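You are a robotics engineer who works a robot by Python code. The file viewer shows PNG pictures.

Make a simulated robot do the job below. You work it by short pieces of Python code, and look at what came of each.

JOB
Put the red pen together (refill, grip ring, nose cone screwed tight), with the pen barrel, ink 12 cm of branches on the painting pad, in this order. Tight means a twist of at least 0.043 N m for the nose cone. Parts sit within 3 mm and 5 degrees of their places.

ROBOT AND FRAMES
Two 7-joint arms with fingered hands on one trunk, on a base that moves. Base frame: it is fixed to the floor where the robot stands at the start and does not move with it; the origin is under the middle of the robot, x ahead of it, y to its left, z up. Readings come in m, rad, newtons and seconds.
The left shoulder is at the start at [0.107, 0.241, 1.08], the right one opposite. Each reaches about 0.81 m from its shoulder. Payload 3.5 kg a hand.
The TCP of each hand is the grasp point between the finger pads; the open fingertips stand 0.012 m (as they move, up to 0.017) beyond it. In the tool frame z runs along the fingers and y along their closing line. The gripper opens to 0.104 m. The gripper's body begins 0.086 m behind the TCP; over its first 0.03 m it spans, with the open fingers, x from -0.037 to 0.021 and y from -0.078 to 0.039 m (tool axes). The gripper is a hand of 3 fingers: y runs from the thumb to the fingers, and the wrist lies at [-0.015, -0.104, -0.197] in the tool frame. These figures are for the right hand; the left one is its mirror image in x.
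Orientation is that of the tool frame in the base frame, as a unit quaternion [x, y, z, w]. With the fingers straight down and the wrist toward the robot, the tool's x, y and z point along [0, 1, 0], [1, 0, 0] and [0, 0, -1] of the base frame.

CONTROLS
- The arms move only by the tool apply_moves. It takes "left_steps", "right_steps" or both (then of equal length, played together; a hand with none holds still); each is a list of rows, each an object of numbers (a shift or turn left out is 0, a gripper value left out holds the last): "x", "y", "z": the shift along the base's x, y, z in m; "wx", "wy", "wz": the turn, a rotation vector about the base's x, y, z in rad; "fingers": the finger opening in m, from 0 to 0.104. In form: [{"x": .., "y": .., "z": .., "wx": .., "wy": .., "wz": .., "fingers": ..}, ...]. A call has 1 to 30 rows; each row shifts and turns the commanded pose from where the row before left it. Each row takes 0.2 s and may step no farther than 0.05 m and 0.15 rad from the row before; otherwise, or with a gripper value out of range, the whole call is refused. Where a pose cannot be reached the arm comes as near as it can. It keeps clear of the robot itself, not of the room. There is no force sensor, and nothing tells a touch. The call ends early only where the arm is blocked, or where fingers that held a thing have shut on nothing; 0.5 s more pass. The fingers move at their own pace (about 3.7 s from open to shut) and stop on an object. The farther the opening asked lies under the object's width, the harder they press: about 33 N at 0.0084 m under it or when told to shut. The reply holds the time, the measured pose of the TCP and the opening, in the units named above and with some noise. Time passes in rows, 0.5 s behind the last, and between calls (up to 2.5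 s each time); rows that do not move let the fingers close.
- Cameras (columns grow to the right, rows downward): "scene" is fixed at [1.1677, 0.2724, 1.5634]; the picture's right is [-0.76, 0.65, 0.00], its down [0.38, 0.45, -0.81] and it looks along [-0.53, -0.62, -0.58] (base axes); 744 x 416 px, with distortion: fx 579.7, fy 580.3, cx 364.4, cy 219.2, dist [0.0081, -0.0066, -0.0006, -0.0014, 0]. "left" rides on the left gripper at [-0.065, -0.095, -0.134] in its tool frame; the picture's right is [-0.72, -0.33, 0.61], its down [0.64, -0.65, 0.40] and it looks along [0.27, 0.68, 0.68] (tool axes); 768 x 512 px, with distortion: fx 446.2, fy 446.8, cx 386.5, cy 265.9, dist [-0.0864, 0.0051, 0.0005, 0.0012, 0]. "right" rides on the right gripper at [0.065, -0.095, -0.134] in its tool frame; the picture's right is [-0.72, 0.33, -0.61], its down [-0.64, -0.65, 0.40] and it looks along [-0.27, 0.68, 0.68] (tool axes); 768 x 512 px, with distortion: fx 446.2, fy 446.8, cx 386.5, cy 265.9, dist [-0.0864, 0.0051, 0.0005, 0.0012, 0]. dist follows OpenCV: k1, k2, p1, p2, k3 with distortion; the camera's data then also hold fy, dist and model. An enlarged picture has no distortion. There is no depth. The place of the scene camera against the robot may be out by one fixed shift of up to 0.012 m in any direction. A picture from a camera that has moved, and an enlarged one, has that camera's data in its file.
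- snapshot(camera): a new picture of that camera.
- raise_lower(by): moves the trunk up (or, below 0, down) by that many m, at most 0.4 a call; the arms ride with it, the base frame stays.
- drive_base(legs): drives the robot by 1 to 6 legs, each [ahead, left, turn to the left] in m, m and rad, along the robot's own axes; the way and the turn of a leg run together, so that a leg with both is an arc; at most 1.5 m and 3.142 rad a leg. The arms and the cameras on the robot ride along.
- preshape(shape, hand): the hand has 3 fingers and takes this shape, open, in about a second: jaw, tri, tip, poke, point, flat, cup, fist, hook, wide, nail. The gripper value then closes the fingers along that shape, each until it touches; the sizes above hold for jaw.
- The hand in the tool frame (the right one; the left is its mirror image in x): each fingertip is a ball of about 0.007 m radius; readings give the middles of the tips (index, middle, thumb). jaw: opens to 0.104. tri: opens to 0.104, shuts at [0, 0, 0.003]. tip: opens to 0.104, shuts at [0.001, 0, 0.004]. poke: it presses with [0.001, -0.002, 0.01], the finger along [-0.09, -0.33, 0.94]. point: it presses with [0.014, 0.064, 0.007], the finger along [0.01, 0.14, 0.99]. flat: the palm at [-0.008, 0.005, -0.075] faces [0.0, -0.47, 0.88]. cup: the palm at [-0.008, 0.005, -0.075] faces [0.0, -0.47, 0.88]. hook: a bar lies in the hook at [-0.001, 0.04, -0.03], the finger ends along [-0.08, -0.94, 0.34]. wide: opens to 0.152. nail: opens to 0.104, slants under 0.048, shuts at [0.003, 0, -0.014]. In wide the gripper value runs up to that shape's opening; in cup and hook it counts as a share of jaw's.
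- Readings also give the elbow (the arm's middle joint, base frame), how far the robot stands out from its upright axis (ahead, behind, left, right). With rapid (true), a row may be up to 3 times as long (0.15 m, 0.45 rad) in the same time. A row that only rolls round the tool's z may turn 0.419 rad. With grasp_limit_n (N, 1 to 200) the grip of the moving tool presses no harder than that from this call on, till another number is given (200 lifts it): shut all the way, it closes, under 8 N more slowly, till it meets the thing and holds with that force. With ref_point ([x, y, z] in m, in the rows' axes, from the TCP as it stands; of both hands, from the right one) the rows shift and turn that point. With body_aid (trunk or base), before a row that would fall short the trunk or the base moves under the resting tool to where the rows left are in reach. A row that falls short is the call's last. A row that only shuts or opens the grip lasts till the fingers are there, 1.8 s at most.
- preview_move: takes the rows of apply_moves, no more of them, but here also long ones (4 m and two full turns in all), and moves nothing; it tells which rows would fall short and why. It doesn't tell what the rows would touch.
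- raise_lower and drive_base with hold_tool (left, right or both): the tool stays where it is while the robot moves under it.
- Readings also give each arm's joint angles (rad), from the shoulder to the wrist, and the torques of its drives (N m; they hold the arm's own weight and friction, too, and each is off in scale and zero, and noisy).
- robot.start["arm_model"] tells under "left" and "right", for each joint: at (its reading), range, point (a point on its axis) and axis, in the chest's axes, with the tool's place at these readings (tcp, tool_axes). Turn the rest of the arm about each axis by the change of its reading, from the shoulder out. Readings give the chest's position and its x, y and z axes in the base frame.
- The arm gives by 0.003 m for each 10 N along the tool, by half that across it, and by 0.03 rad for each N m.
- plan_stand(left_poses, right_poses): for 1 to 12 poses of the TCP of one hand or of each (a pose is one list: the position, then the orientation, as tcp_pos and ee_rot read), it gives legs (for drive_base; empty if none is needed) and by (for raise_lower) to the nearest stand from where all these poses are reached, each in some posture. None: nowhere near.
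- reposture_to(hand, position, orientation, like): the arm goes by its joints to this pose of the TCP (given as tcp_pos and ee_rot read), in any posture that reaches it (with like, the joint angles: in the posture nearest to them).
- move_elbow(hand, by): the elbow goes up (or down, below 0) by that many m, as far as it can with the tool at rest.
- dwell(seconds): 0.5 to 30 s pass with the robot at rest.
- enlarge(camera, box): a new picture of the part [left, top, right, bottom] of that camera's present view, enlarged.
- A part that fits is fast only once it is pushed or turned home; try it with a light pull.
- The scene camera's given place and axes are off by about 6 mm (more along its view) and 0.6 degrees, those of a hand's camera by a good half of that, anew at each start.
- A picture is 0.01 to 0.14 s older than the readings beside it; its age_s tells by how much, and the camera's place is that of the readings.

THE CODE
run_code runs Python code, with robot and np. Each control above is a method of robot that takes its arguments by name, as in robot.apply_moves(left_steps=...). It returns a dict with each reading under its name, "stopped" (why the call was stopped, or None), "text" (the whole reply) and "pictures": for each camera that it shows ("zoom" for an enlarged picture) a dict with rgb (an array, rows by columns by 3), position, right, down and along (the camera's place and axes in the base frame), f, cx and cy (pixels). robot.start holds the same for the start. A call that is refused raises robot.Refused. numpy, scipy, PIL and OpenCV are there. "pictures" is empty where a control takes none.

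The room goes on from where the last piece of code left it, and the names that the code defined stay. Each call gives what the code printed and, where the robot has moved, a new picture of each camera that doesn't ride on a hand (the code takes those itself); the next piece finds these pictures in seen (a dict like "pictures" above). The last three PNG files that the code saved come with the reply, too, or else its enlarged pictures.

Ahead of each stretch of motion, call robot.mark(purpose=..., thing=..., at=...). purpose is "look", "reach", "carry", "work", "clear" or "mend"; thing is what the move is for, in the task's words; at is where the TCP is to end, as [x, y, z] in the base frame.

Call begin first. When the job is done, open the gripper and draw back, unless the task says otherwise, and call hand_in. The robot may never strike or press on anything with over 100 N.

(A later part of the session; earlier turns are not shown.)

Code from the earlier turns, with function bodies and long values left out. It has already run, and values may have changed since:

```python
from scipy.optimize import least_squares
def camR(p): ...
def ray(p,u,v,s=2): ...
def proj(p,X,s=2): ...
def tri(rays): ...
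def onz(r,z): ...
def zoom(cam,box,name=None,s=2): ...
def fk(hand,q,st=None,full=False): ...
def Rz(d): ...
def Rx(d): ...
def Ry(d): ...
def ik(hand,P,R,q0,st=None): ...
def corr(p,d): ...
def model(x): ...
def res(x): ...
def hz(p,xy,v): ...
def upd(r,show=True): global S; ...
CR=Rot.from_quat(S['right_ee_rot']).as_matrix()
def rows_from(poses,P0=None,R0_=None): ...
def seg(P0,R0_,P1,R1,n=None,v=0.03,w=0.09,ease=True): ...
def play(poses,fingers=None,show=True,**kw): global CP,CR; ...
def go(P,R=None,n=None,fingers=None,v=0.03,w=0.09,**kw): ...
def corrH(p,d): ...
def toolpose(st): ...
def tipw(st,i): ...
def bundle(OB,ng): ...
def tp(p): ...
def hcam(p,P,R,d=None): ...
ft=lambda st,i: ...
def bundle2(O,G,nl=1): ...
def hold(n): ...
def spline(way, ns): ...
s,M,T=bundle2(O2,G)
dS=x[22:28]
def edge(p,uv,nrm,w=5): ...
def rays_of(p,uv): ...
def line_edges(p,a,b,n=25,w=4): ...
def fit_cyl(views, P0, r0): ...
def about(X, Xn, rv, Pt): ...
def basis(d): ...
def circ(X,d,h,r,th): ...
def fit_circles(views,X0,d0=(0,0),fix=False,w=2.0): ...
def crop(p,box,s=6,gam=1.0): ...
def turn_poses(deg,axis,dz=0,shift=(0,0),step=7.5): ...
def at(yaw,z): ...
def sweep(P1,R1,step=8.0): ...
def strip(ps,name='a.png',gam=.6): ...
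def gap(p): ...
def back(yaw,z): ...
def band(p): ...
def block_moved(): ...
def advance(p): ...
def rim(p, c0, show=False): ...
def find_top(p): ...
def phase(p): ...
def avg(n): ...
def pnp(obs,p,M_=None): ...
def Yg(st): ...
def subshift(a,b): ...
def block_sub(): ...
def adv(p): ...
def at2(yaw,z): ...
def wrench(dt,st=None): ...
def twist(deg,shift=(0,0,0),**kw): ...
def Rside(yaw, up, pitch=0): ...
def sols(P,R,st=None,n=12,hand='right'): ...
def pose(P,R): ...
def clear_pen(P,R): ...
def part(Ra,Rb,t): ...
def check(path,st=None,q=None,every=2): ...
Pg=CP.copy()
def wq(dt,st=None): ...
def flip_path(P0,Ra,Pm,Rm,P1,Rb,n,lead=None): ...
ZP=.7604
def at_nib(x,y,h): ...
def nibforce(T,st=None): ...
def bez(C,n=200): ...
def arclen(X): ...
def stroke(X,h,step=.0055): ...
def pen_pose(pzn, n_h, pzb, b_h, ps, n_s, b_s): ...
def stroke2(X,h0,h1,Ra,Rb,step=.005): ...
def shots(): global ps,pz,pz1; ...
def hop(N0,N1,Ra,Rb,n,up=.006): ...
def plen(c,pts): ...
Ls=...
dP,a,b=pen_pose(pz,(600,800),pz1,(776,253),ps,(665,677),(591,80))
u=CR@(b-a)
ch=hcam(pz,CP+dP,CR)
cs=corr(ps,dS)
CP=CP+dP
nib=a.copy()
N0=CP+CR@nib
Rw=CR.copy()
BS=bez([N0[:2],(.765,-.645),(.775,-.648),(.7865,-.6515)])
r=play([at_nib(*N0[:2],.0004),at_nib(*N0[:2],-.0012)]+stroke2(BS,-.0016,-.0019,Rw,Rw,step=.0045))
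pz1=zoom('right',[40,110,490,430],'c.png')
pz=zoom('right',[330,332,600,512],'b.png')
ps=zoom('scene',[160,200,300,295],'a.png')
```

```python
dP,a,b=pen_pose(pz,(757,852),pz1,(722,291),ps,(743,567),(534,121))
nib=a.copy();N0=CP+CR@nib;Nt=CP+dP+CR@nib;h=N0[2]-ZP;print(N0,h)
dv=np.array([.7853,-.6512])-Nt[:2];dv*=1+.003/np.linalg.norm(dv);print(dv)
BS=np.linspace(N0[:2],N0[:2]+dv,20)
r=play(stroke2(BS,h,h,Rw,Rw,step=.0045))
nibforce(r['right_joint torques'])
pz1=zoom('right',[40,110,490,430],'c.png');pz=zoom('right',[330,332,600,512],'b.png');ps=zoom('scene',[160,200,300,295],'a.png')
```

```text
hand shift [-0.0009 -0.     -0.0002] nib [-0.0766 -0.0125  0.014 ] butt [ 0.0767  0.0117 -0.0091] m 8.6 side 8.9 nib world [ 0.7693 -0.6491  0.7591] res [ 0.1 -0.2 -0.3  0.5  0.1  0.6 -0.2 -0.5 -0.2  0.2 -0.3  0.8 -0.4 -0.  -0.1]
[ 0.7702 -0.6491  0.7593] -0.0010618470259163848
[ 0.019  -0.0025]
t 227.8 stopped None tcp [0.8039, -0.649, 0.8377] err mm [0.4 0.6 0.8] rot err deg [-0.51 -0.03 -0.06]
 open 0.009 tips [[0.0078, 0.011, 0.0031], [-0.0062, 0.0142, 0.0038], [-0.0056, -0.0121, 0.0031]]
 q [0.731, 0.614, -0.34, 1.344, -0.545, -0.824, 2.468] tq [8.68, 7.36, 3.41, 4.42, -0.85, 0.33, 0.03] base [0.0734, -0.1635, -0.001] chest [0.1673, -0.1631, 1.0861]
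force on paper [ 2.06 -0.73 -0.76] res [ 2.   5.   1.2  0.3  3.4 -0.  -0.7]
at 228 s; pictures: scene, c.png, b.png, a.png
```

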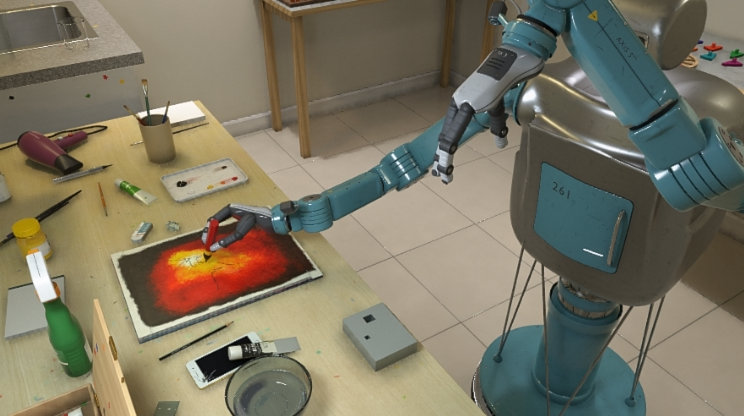

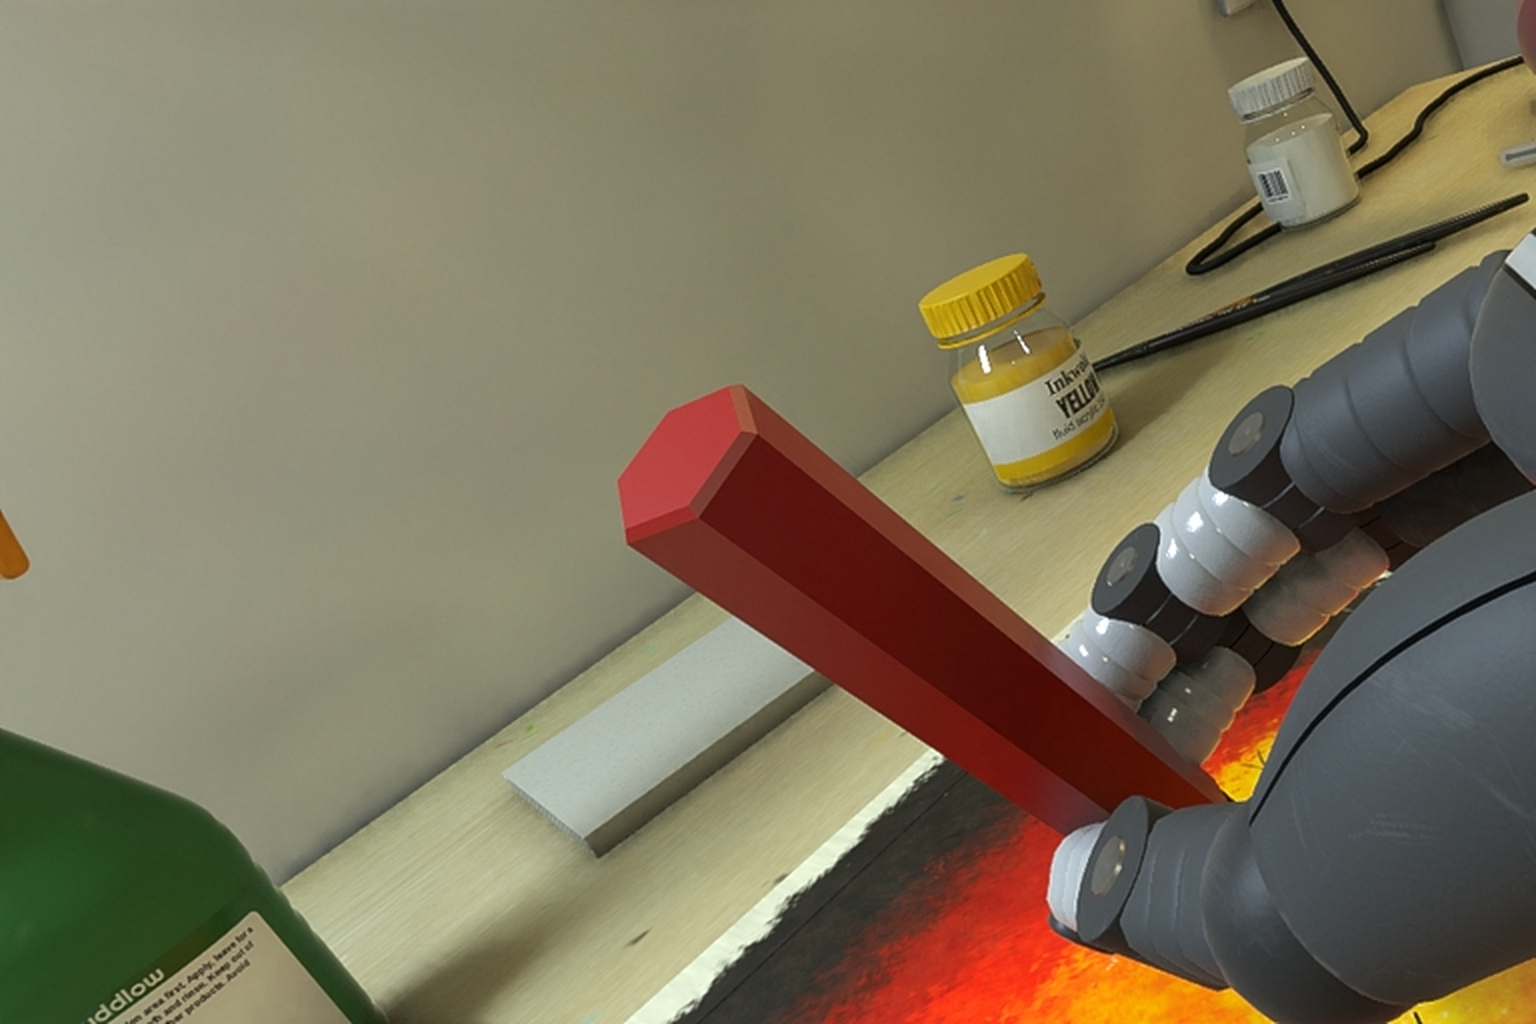

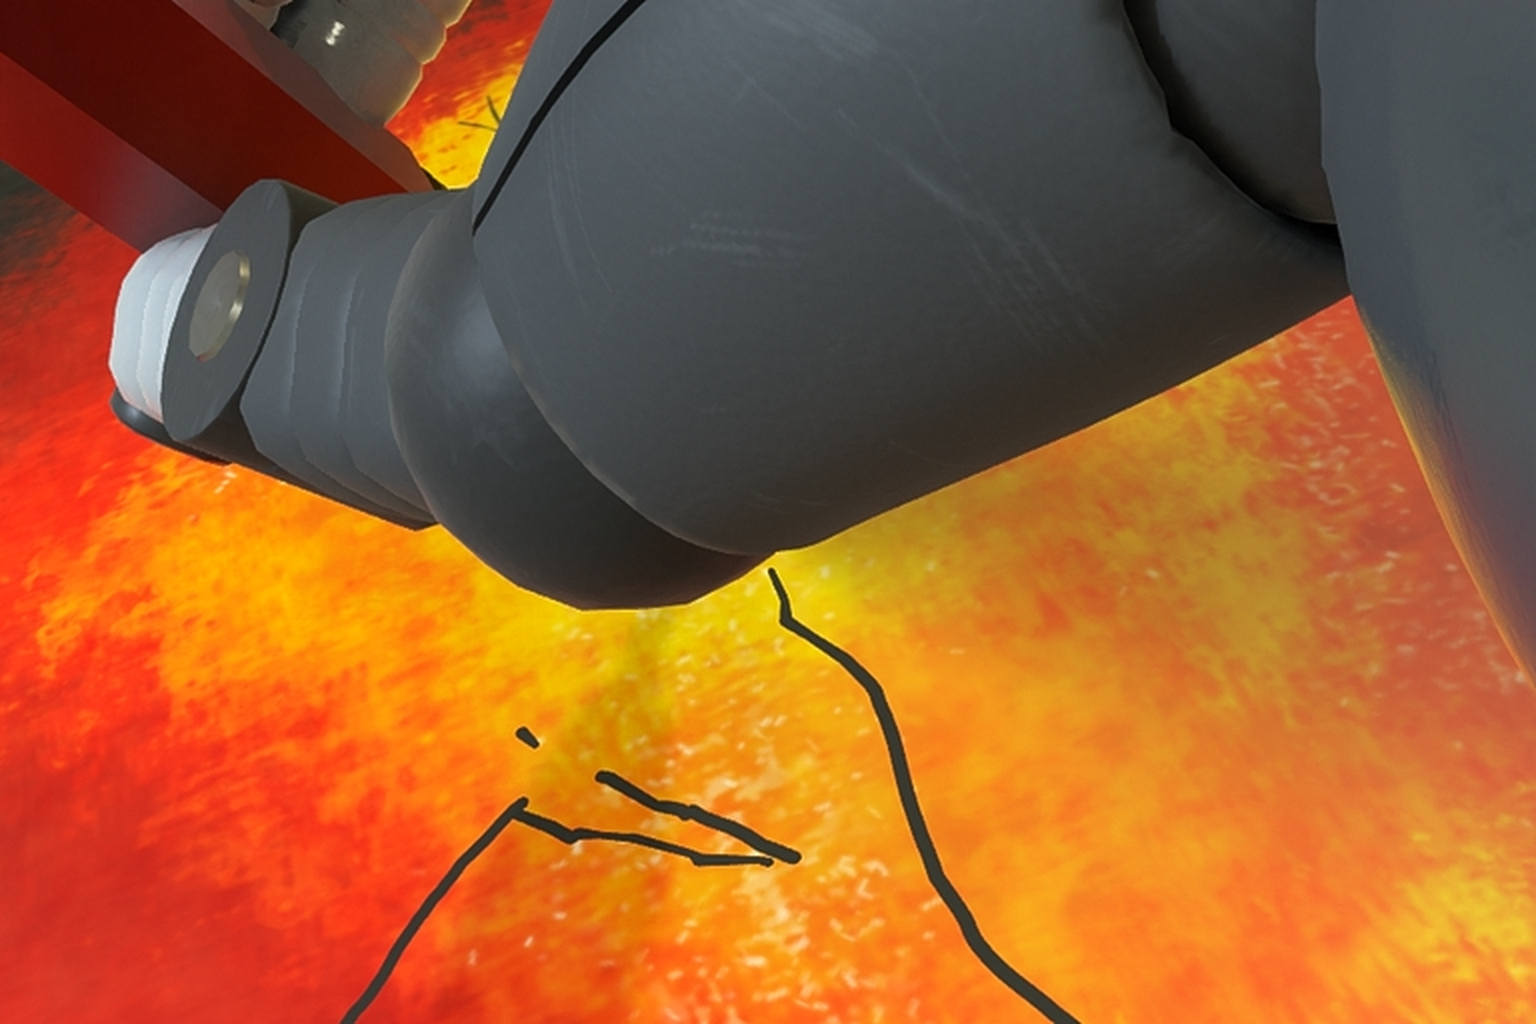

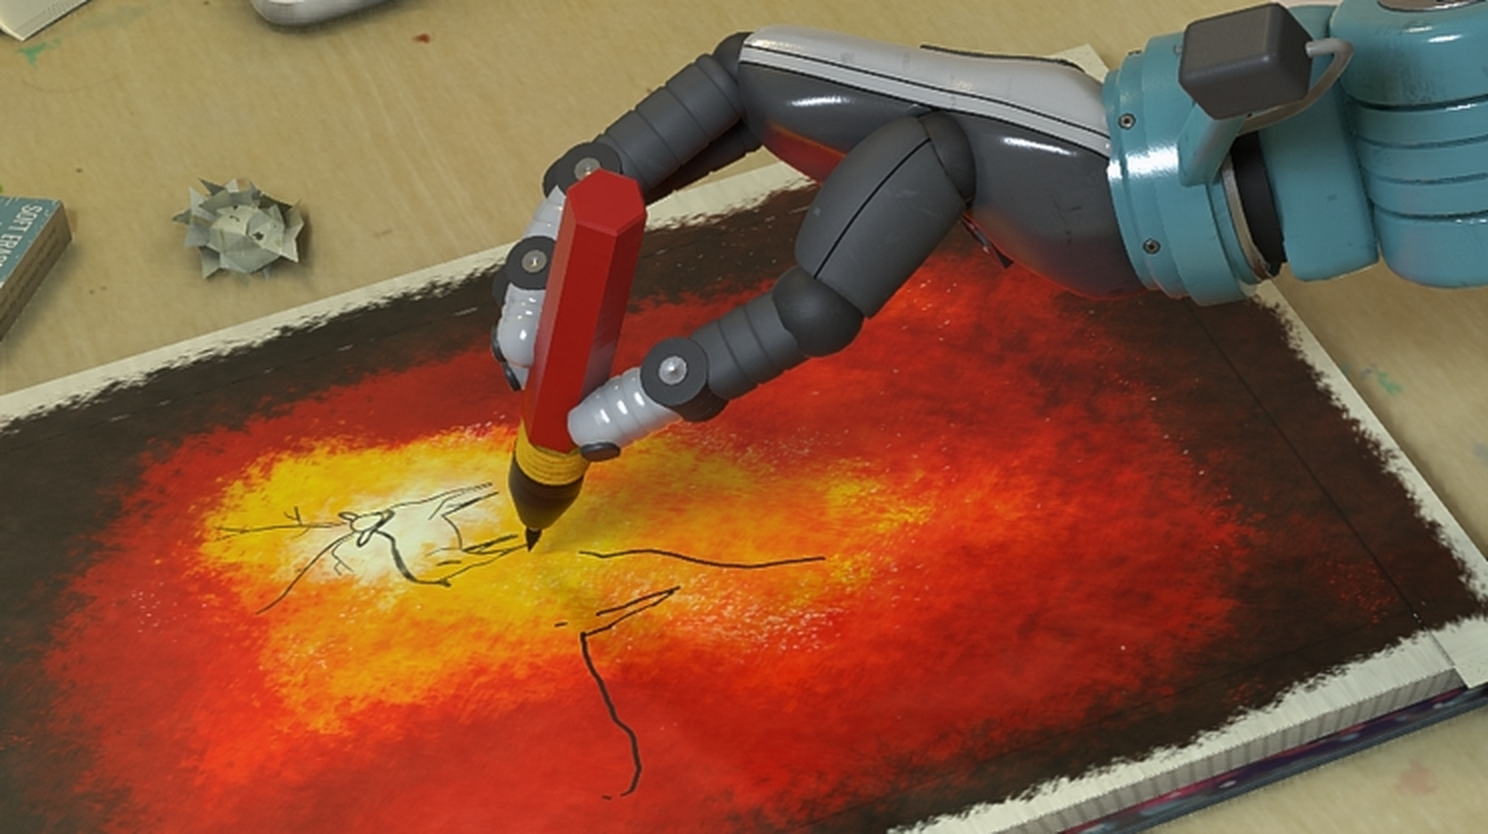

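```python
cs=corr(ps,dS)
Lst=plen(cs,[(825,558),(790,562),(750,567),(716,564),(680,556),(650,550),(625,552),(602,556),(581,552)]);print(Lst,Lst+sum(Ls))
Xb,e=tri([ray(hcam(pz1,CP,CR),682,457),ray(cs,606,200)]);print(e,CR.T@(Xb-CP))
robot.mark(purpose='carry',thing='pen barrel',at=Pg.tolist())
r=go(CP+[-.004,.004,.02],n=4)
pz1=zoom('right',[40,110,490,430],'c.png');ps=zoom('scene',[160,195,300,295],'a.png')
```

```text
0.06266285833813594 0.17546430426425744
[0.1, 0.1] [ 0.0671 -0.0208 -0.0263]
t 229.1 stopped None tcp [0.8017, -0.6449, 0.8576] err mm [2.2 0.7 0.7] rot err deg [-0.51 -0.03 -0.06]
 open 0.0088 tips [[0.0089, 0.0129, 0.0028], [-0.0073, 0.0128, 0.0029], [-0.001, -0.0133, 0.0032]]
 q [0.731, 0.63, -0.33, 1.414, -0.49, -0.874, 2.409] tq [8.32, 8.02, 3.53, 4.77, -0.8, 0.25, -0.03] base [0.0734, -0.1635, -0.001] chest [0.1674, -0.1631, 1.0861]
at 229 s; pictures: scene, c.png, a.png
```

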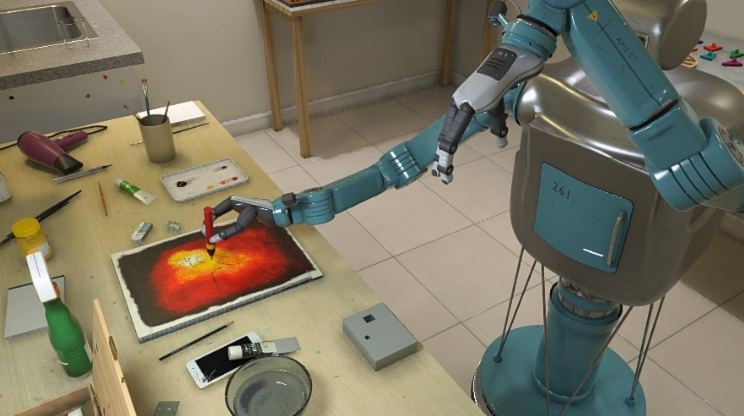

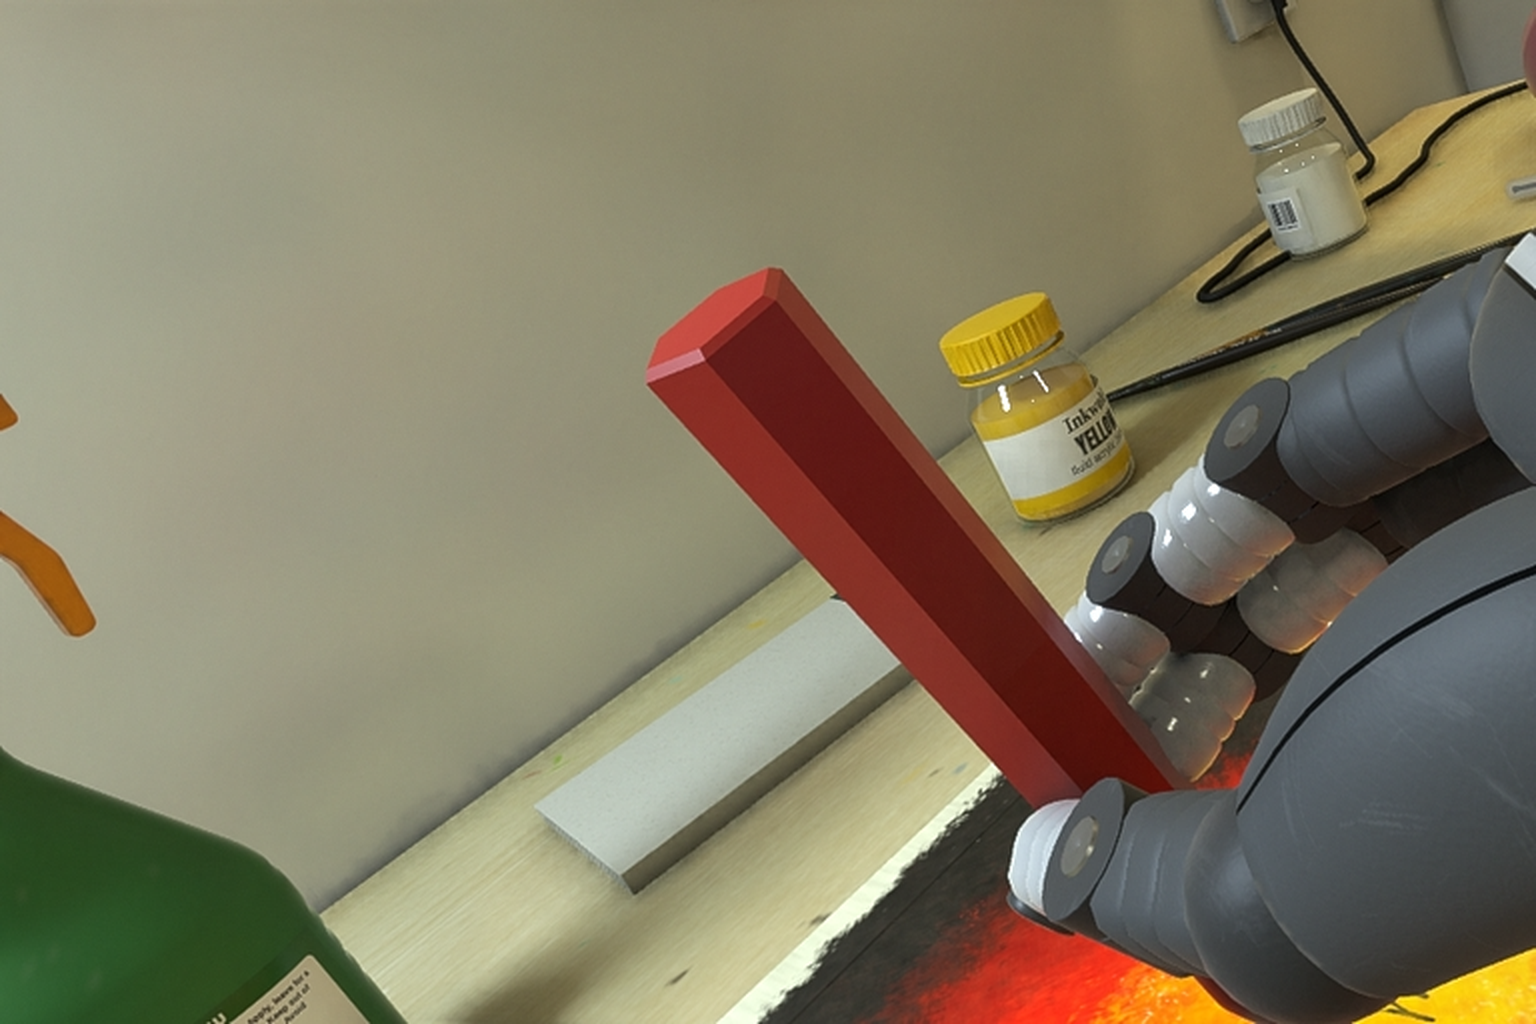

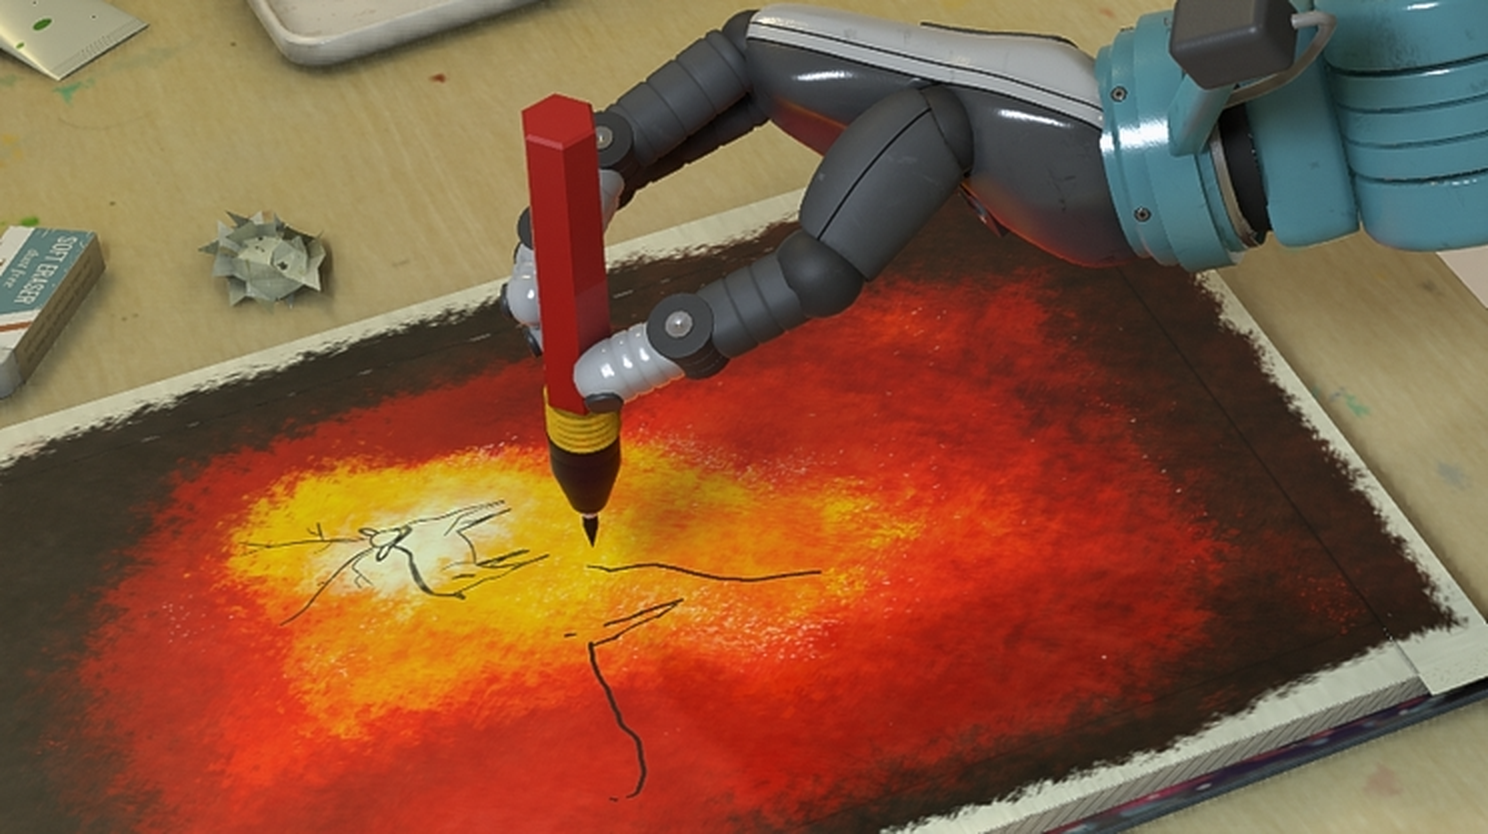

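```python
pz=zoom('right',[330,332,600,512],'b.png')
cs=corr(ps,dS)
Xb,e=tri([ray(hcam(pz1,CP,CR),712,318),ray(cs,557,119)]);b=CR.T@(Xb-CP);print(e,b)
d=b-np.array([0,-.0003,.003]);d/=np.linalg.norm(d);print(d,np.degrees(np.arctan2(-d[2],d[0])))
def R_ins(d,n=(0,1,0),yaw=-9.1):
    # tool orientation that points d (nib to butt) down and n (a flat's normal) along the stand's y
    n=np.array(n,float);n-=(n@d)*d;n/=np.linalg.norm(n);return Rside(yaw,-1)@np.c_[d,n,np.cross(d,n)].T
Ri=R_ins(d);SK=np.array([.6602,-.3135,.7809])
Pi=SK+[0,0,.012]-Ri@b;Pdown=SK+[0,0,-.025]-Ri@b
Rm2=Rz(-2)@Ry(28)@np.c_[[0,1,0],[0,0,1],[1,0,0]]
bp=flip_path(CP,CR,[CP+[-.02,.03,.10],Pi+[0,-.01,.10]],Rm2,Pi,Ri,30)
q=check(bp+seg(Pi,Ri,Pdown,Ri,2)+seg(Pdown,Ri,Pdown+[-.06,.01,.02],Ri,4))
print([round(float(min((P+R@b)[2],(P+R@(b-.157*d))[2])),3) for P,R in bp])
print('camera',Pdown+Ri@[.065,-.095,-.134])
print(robot.preview_move(right_steps=rows_from(bp))['text'])
```

```text
[0.4, 0.4] [ 0.074  -0.003  -0.0224]
[ 0.9453 -0.0351 -0.3242] 18.930202014996812
max step 0.02201073956617541 0.1368825579718172
1 [ 0.796 -0.64   0.869] [ 0.72  0.66 -0.34  1.47 -0.48 -0.89  2.38] 0.0 [ 0.32 -0.58  0.88] (177, 10, 102, 11)
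3 [ 0.789 -0.625  0.888] [ 0.69  0.72 -0.37  1.56 -0.5  -0.89  2.3 ] 0.0 [ 0.31 -0.59  0.88] (160, 10, 110, 11)
5 [ 0.779 -0.604  0.904] [ 0.66  0.81 -0.42  1.66 -0.52 -0.85  2.22] 0.0 [ 0.3  -0.61  0.89] (141, 10, 117, 11)
7 [ 0.767 -0.578  0.917] [ 0.64  0.89 -0.47  1.76 -0.54 -0.82  2.12] 0.0 [ 0.29 -0.63  0.91] (125, 10, 124, 11)
9 [ 0.754 -0.549  0.927] [ 0.64  0.96 -0.53  1.86 -0.56 -0.8   2.01] 0.0 [ 0.28 -0.64  0.92] (113, 10, 134, 11)
11 [ 0.74  -0.516  0.934] [ 0.65  1.01 -0.59  1.95 -0.59 -0.79  1.88] 0.0 [ 0.28 -0.65  0.93] (104, 10, 143, 11)
13 [ 0.726 -0.483  0.938] [ 0.67  1.03 -0.67  2.03 -0.64 -0.81  1.72] 0.0 [ 0.28 -0.65  0.94] (101, 10, 140, 10)
15 [ 0.711 -0.449  0.939] [ 0.7   1.02 -0.75  2.1  -0.72 -0.83  1.53] 0.0 [ 0.28 -0.65  0.93] (103, 10, 124, 10)
17 [ 0.698 -0.416  0.937] [ 0.72  0.98 -0.84  2.14 -0.83 -0.86  1.33] 0.0 [ 0.29 -0.64  0.93] (92, 8, 105, 10)
19 [ 0.685 -0.386  0.931] [ 0.73  0.94 -0.94  2.15 -0.97 -0.87  1.13] 0.0 [ 0.29 -0.63  0.91] (60, 2, 85, 10)
21 [ 0.675 -0.359  0.922] [ 0.74  0.89 -1.03  2.13 -1.12 -0.86  0.95] 0.0 [ 0.3  -0.62  0.9 ] (25, 1, 66, 10)
23 [ 0.666 -0.338  0.91 ] [ 0.75  0.86 -1.11  2.08 -1.26 -0.84  0.78] 0.0 [ 0.3  -0.62  0.9 ] (5, 1, 49, 10)
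25 [ 0.66  -0.322  0.895] [ 0.76  0.85 -1.18  2.02 -1.39 -0.8   0.63] 0.0 [ 0.31 -0.61  0.9 ] (4, 0, 34, 10)
27 [ 0.658 -0.314  0.878] [ 0.77  0.84 -1.23  1.97 -1.47 -0.76  0.53] 0.0 [ 0.31 -0.61  0.9 ] (5, 0, 23, 10)
29 [ 0.657 -0.313  0.87 ] [ 0.78  0.84 -1.25  1.94 -1.5  -0.75  0.51] 0.0 [ 0.31 -0.61  0.89] (6, 4, 20, 10)
31 [ 0.657 -0.313  0.833] [ 0.76  0.79 -1.29  1.82 -1.63 -0.8   0.63] 0.0 [ 0.31 -0.6   0.88] (6, 4, 20, 10)
33 [ 0.627 -0.308  0.843] [ 0.71  0.83 -1.3   1.94 -1.59 -0.82  0.52] 0.0 [ 0.29 -0.61  0.88] (21, 4, 50, 10)
35 [ 0.597 -0.303  0.853] [ 0.66  0.87 -1.3   2.05 -1.57 -0.86  0.43] 0.0 [ 0.28 -0.62  0.89] (48, 0, 81, 10)
[0.783, 0.792, 0.803, 0.814, 0.826, 0.837, 0.848, 0.859, 0.869, 0.879, 0.889, 0.899, 0.909, 0.918, 0.928, 0.937, 0.928, 0.917, 0.905, 0.893, 0.88, 0.868, 0.855, 0.843, 0.831, 0.82, 0.809, 0.8, 0.795, 0.793]
camera [ 0.5387 -0.3861  0.725 ]
every row is in reach
right fingertips at the last pose, as now bent (base frame): [[0.665, -0.3, 0.864], [0.66, -0.299, 0.88], [0.658, -0.325, 0.873]]
at 229 s; pictures: scene, b.png
```

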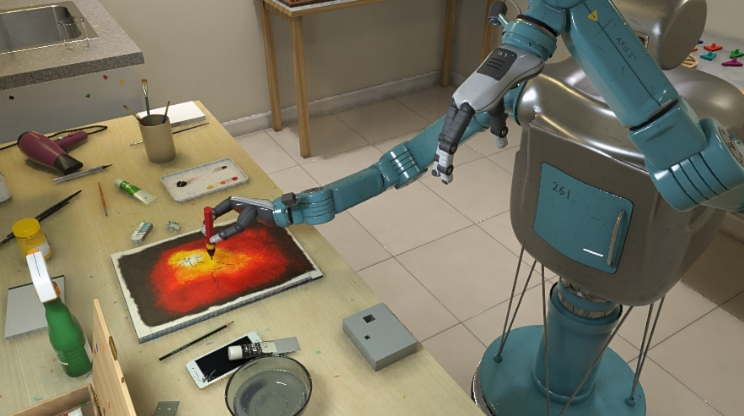

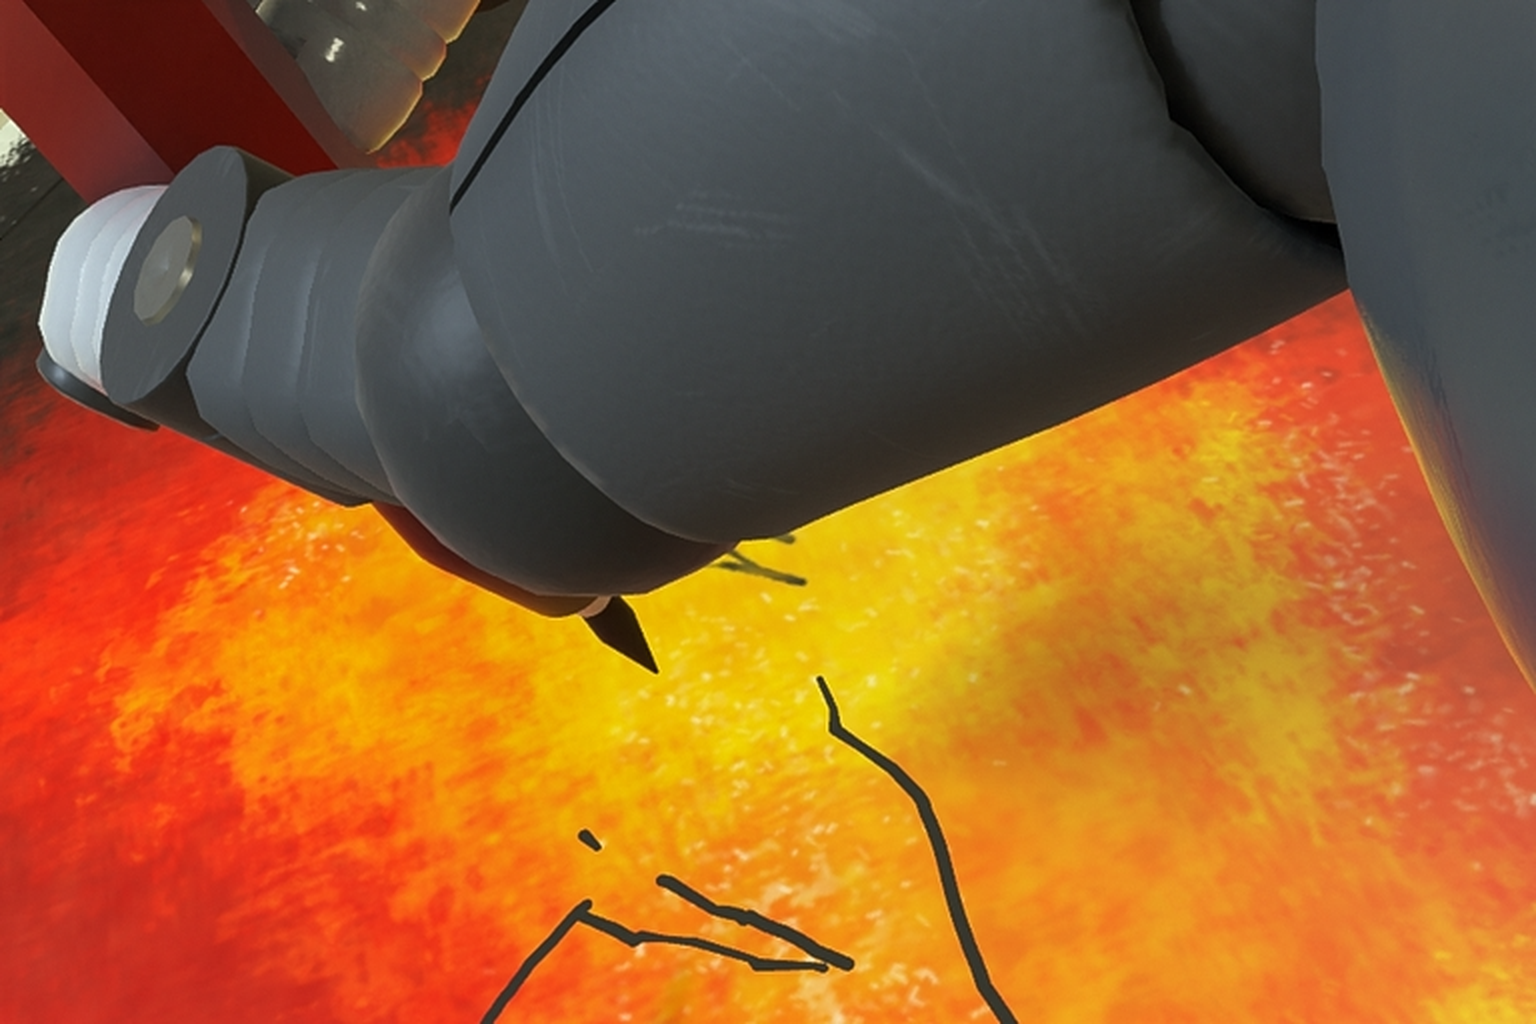

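```python
Pi=SK+[0,0,.016]-Ri@b
bp=flip_path(CP,CR,[CP+[-.02,.03,.10],Pi+[0,-.01,.10]],Rm2,Pi,Ri,30)
robot.mark(purpose='carry',thing='pen barrel',at=Pdown.tolist())
r=play(bp,grasp_limit_n=13)
ZI=[20,60,470,400]
pz1=zoom('right',ZI,'b.png');ps=zoom('scene',[300,235,460,335],'a.png')
pl=robot.snapshot(camera='left')['pictures']['left'];pzl=zoom('left',[618,280,768,440],'c.png')
```

```text
t 235.5 stopped None tcp [0.6577, -0.3108, 0.8767] err mm [0.2 1.9 2.5] rot err deg [-0.45  0.01  0.23]
 open 0.0097 tips [[0.0088, 0.0127, 0.0044], [-0.0083, 0.0119, 0.0023], [-0.0008, -0.0126, 0.0032]]
 q [0.791, 0.852, -1.244, 1.965, -1.473, -0.735, 0.483] tq [6.21, 5.16, 4.25, 3.82, -0.52, -0.5, -0.11] base [0.0734, -0.1635, -0.001] chest [0.1674, -0.1631, 1.086]
at 236 s; pictures: scene, b.png, a.png, c.png
```

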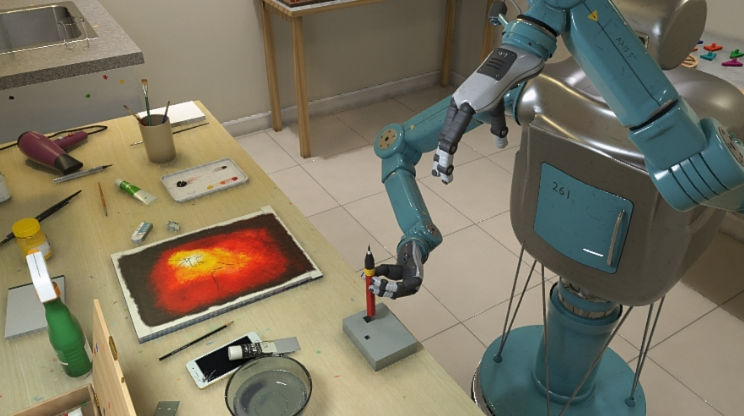

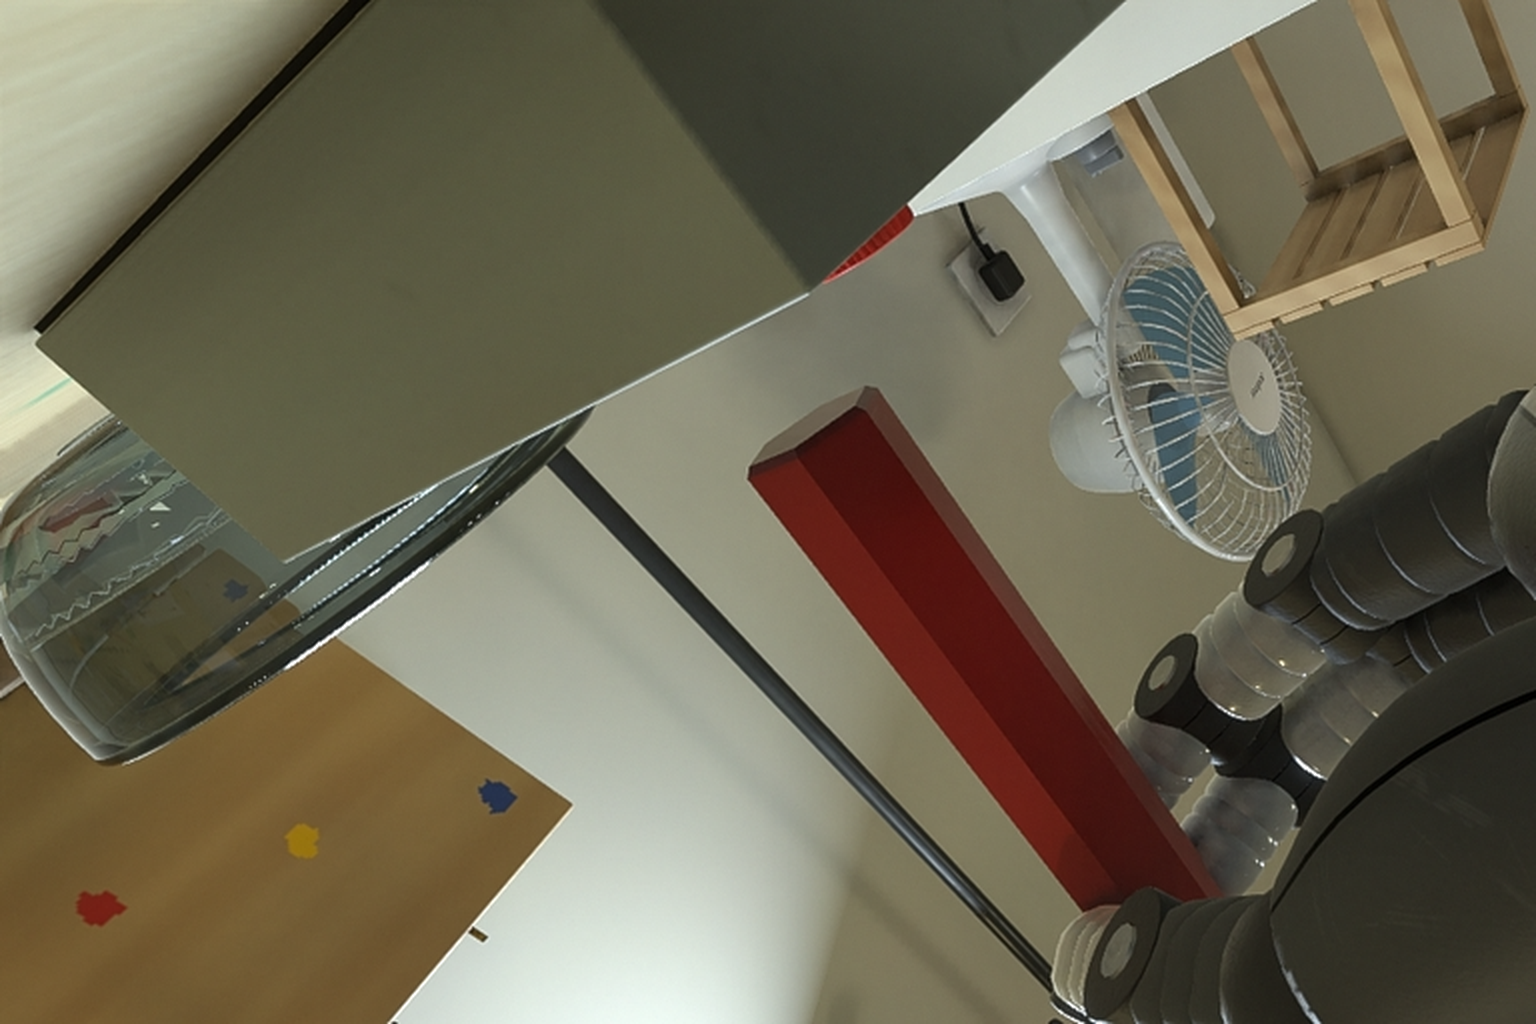

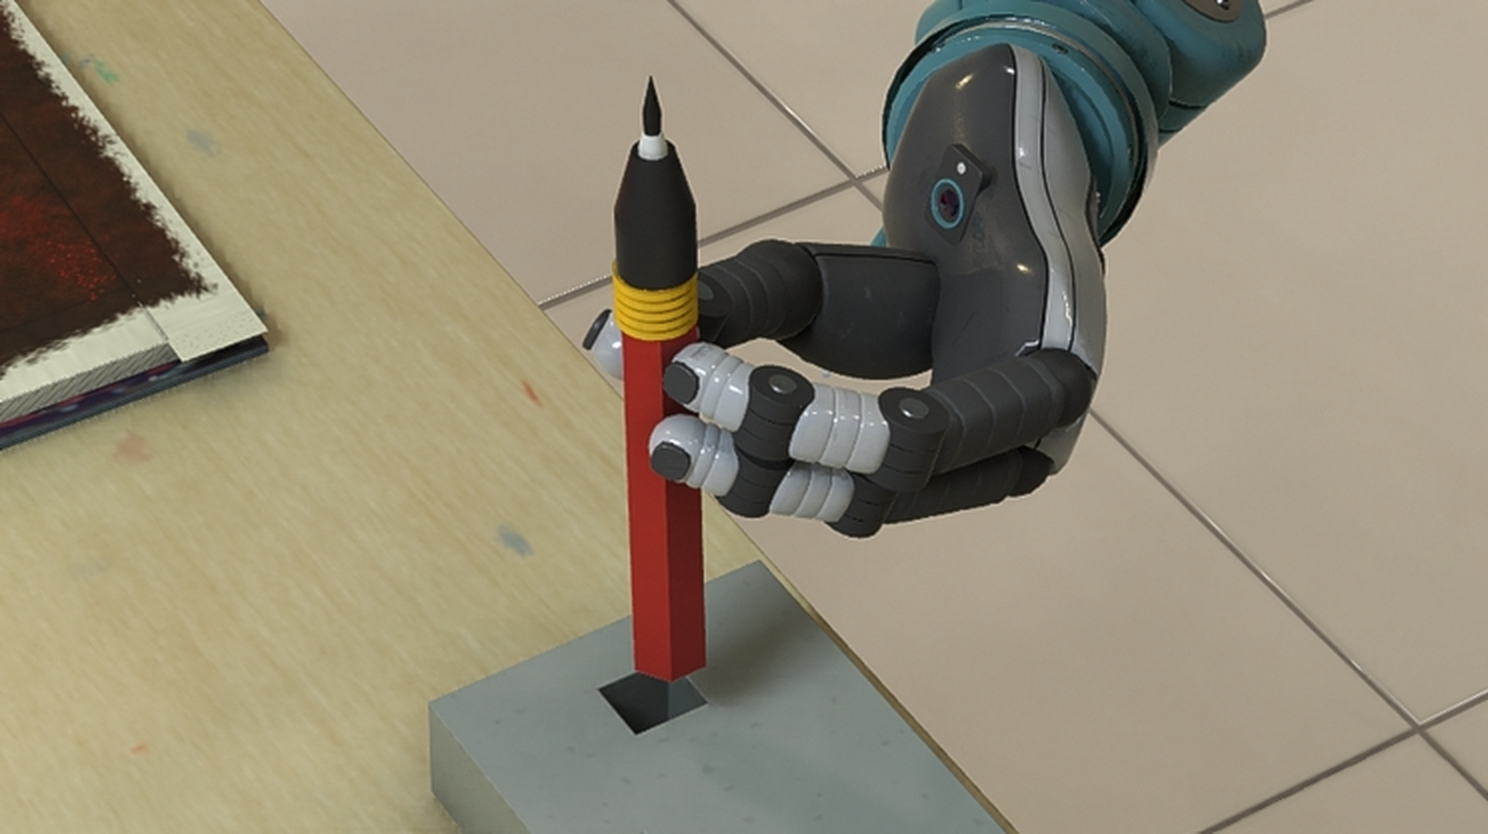

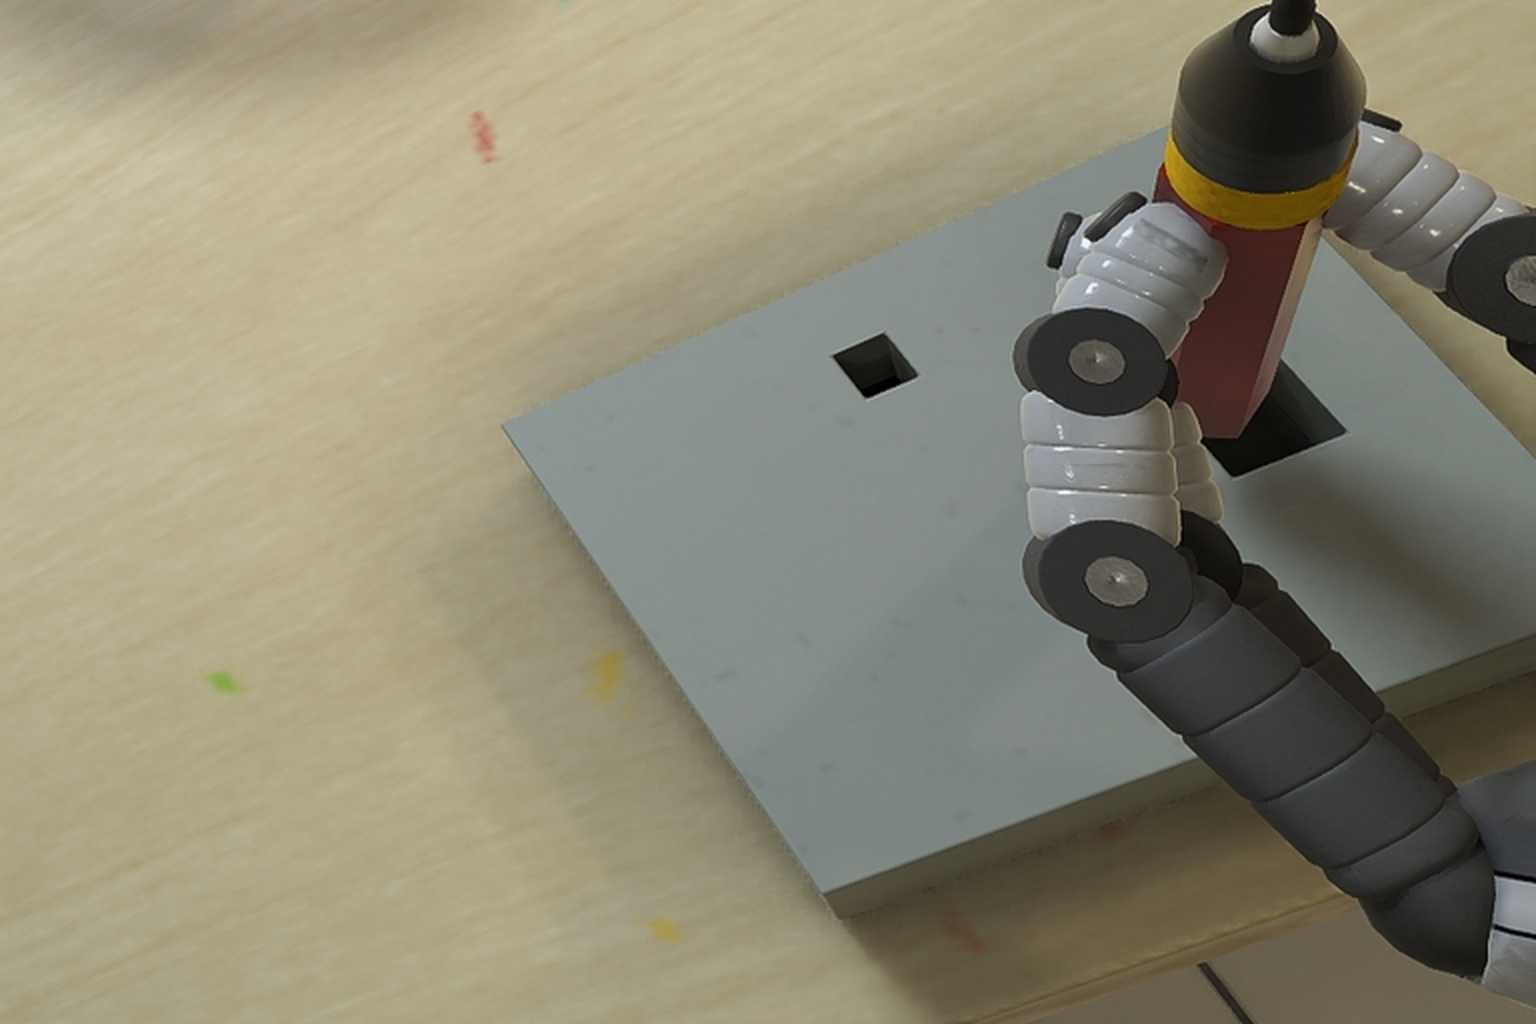

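```python
obsL=[('c_pp',501,426),('c_mp',826,895),('r_pp',832,357),('r_pm',885,333),('r_mm',918,373),('r_mp',866,399),('s_mp',1232,477),('s_mm',1347,432)]
def fL(x):
    c=corr(pzl,x);return np.r_[np.concatenate([proj(c,M[k])[0]-[u,v] for k,u,v in obsL])/2,x[:3]/.004,x[3:]/.008]
s=least_squares(fL,np.zeros(6),x_scale='jac');print(s.x,s.fun.round(1));cL=corr(pzl,s.x)
def lcam(p):
    q=dict(p)
    for k in('position','right','down','along'):q[k]=cL[k]
    return q
ZL=[688,255,768,375]
pl2=zoom('left',ZL,'c.png');ps2=zoom('scene',[340,300,400,332],'a.png')
print({k:proj(lcam(pl2),v)[0].round(0).tolist() for k,v in M.items() if k[0] in 'sr'})
print({k:proj(corr(ps2,dS),v)[0].round(0).tolist() for k,v in M.items() if k[0] in 's'})
```

```text
[-0.0004 -0.0014  0.0014 -0.0056  0.0025  0.0006] [ 0.4  0.5 -0.4 -0.3 -0.7 -0.7 -0.6 -0.5  0.9  1.4 -0.2  0.2  0.2  0.2  0.3 -0.6 -0.1 -0.4  0.3 -0.7  0.3  0.1]
{'s_pp': [1002.0, 715.0], 'r_pp': [581.0, 689.0], 's_mp': [1125.0, 854.0], 'r_mp': [628.0, 748.0], 's_mm': [1281.0, 791.0], 'r_mm': [701.0, 717.0], 's_pm': [1152.0, 651.0], 'r_pm': [653.0, 657.0], 'ring': [462.0, 969.0]}
{'s_pp': [671.0, 598.0], 's_mp': [888.0, 502.0], 's_mm': [772.0, 368.0], 's_pm': [556.0, 463.0]}
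at 236 s; pictures: c.png, a.png
```

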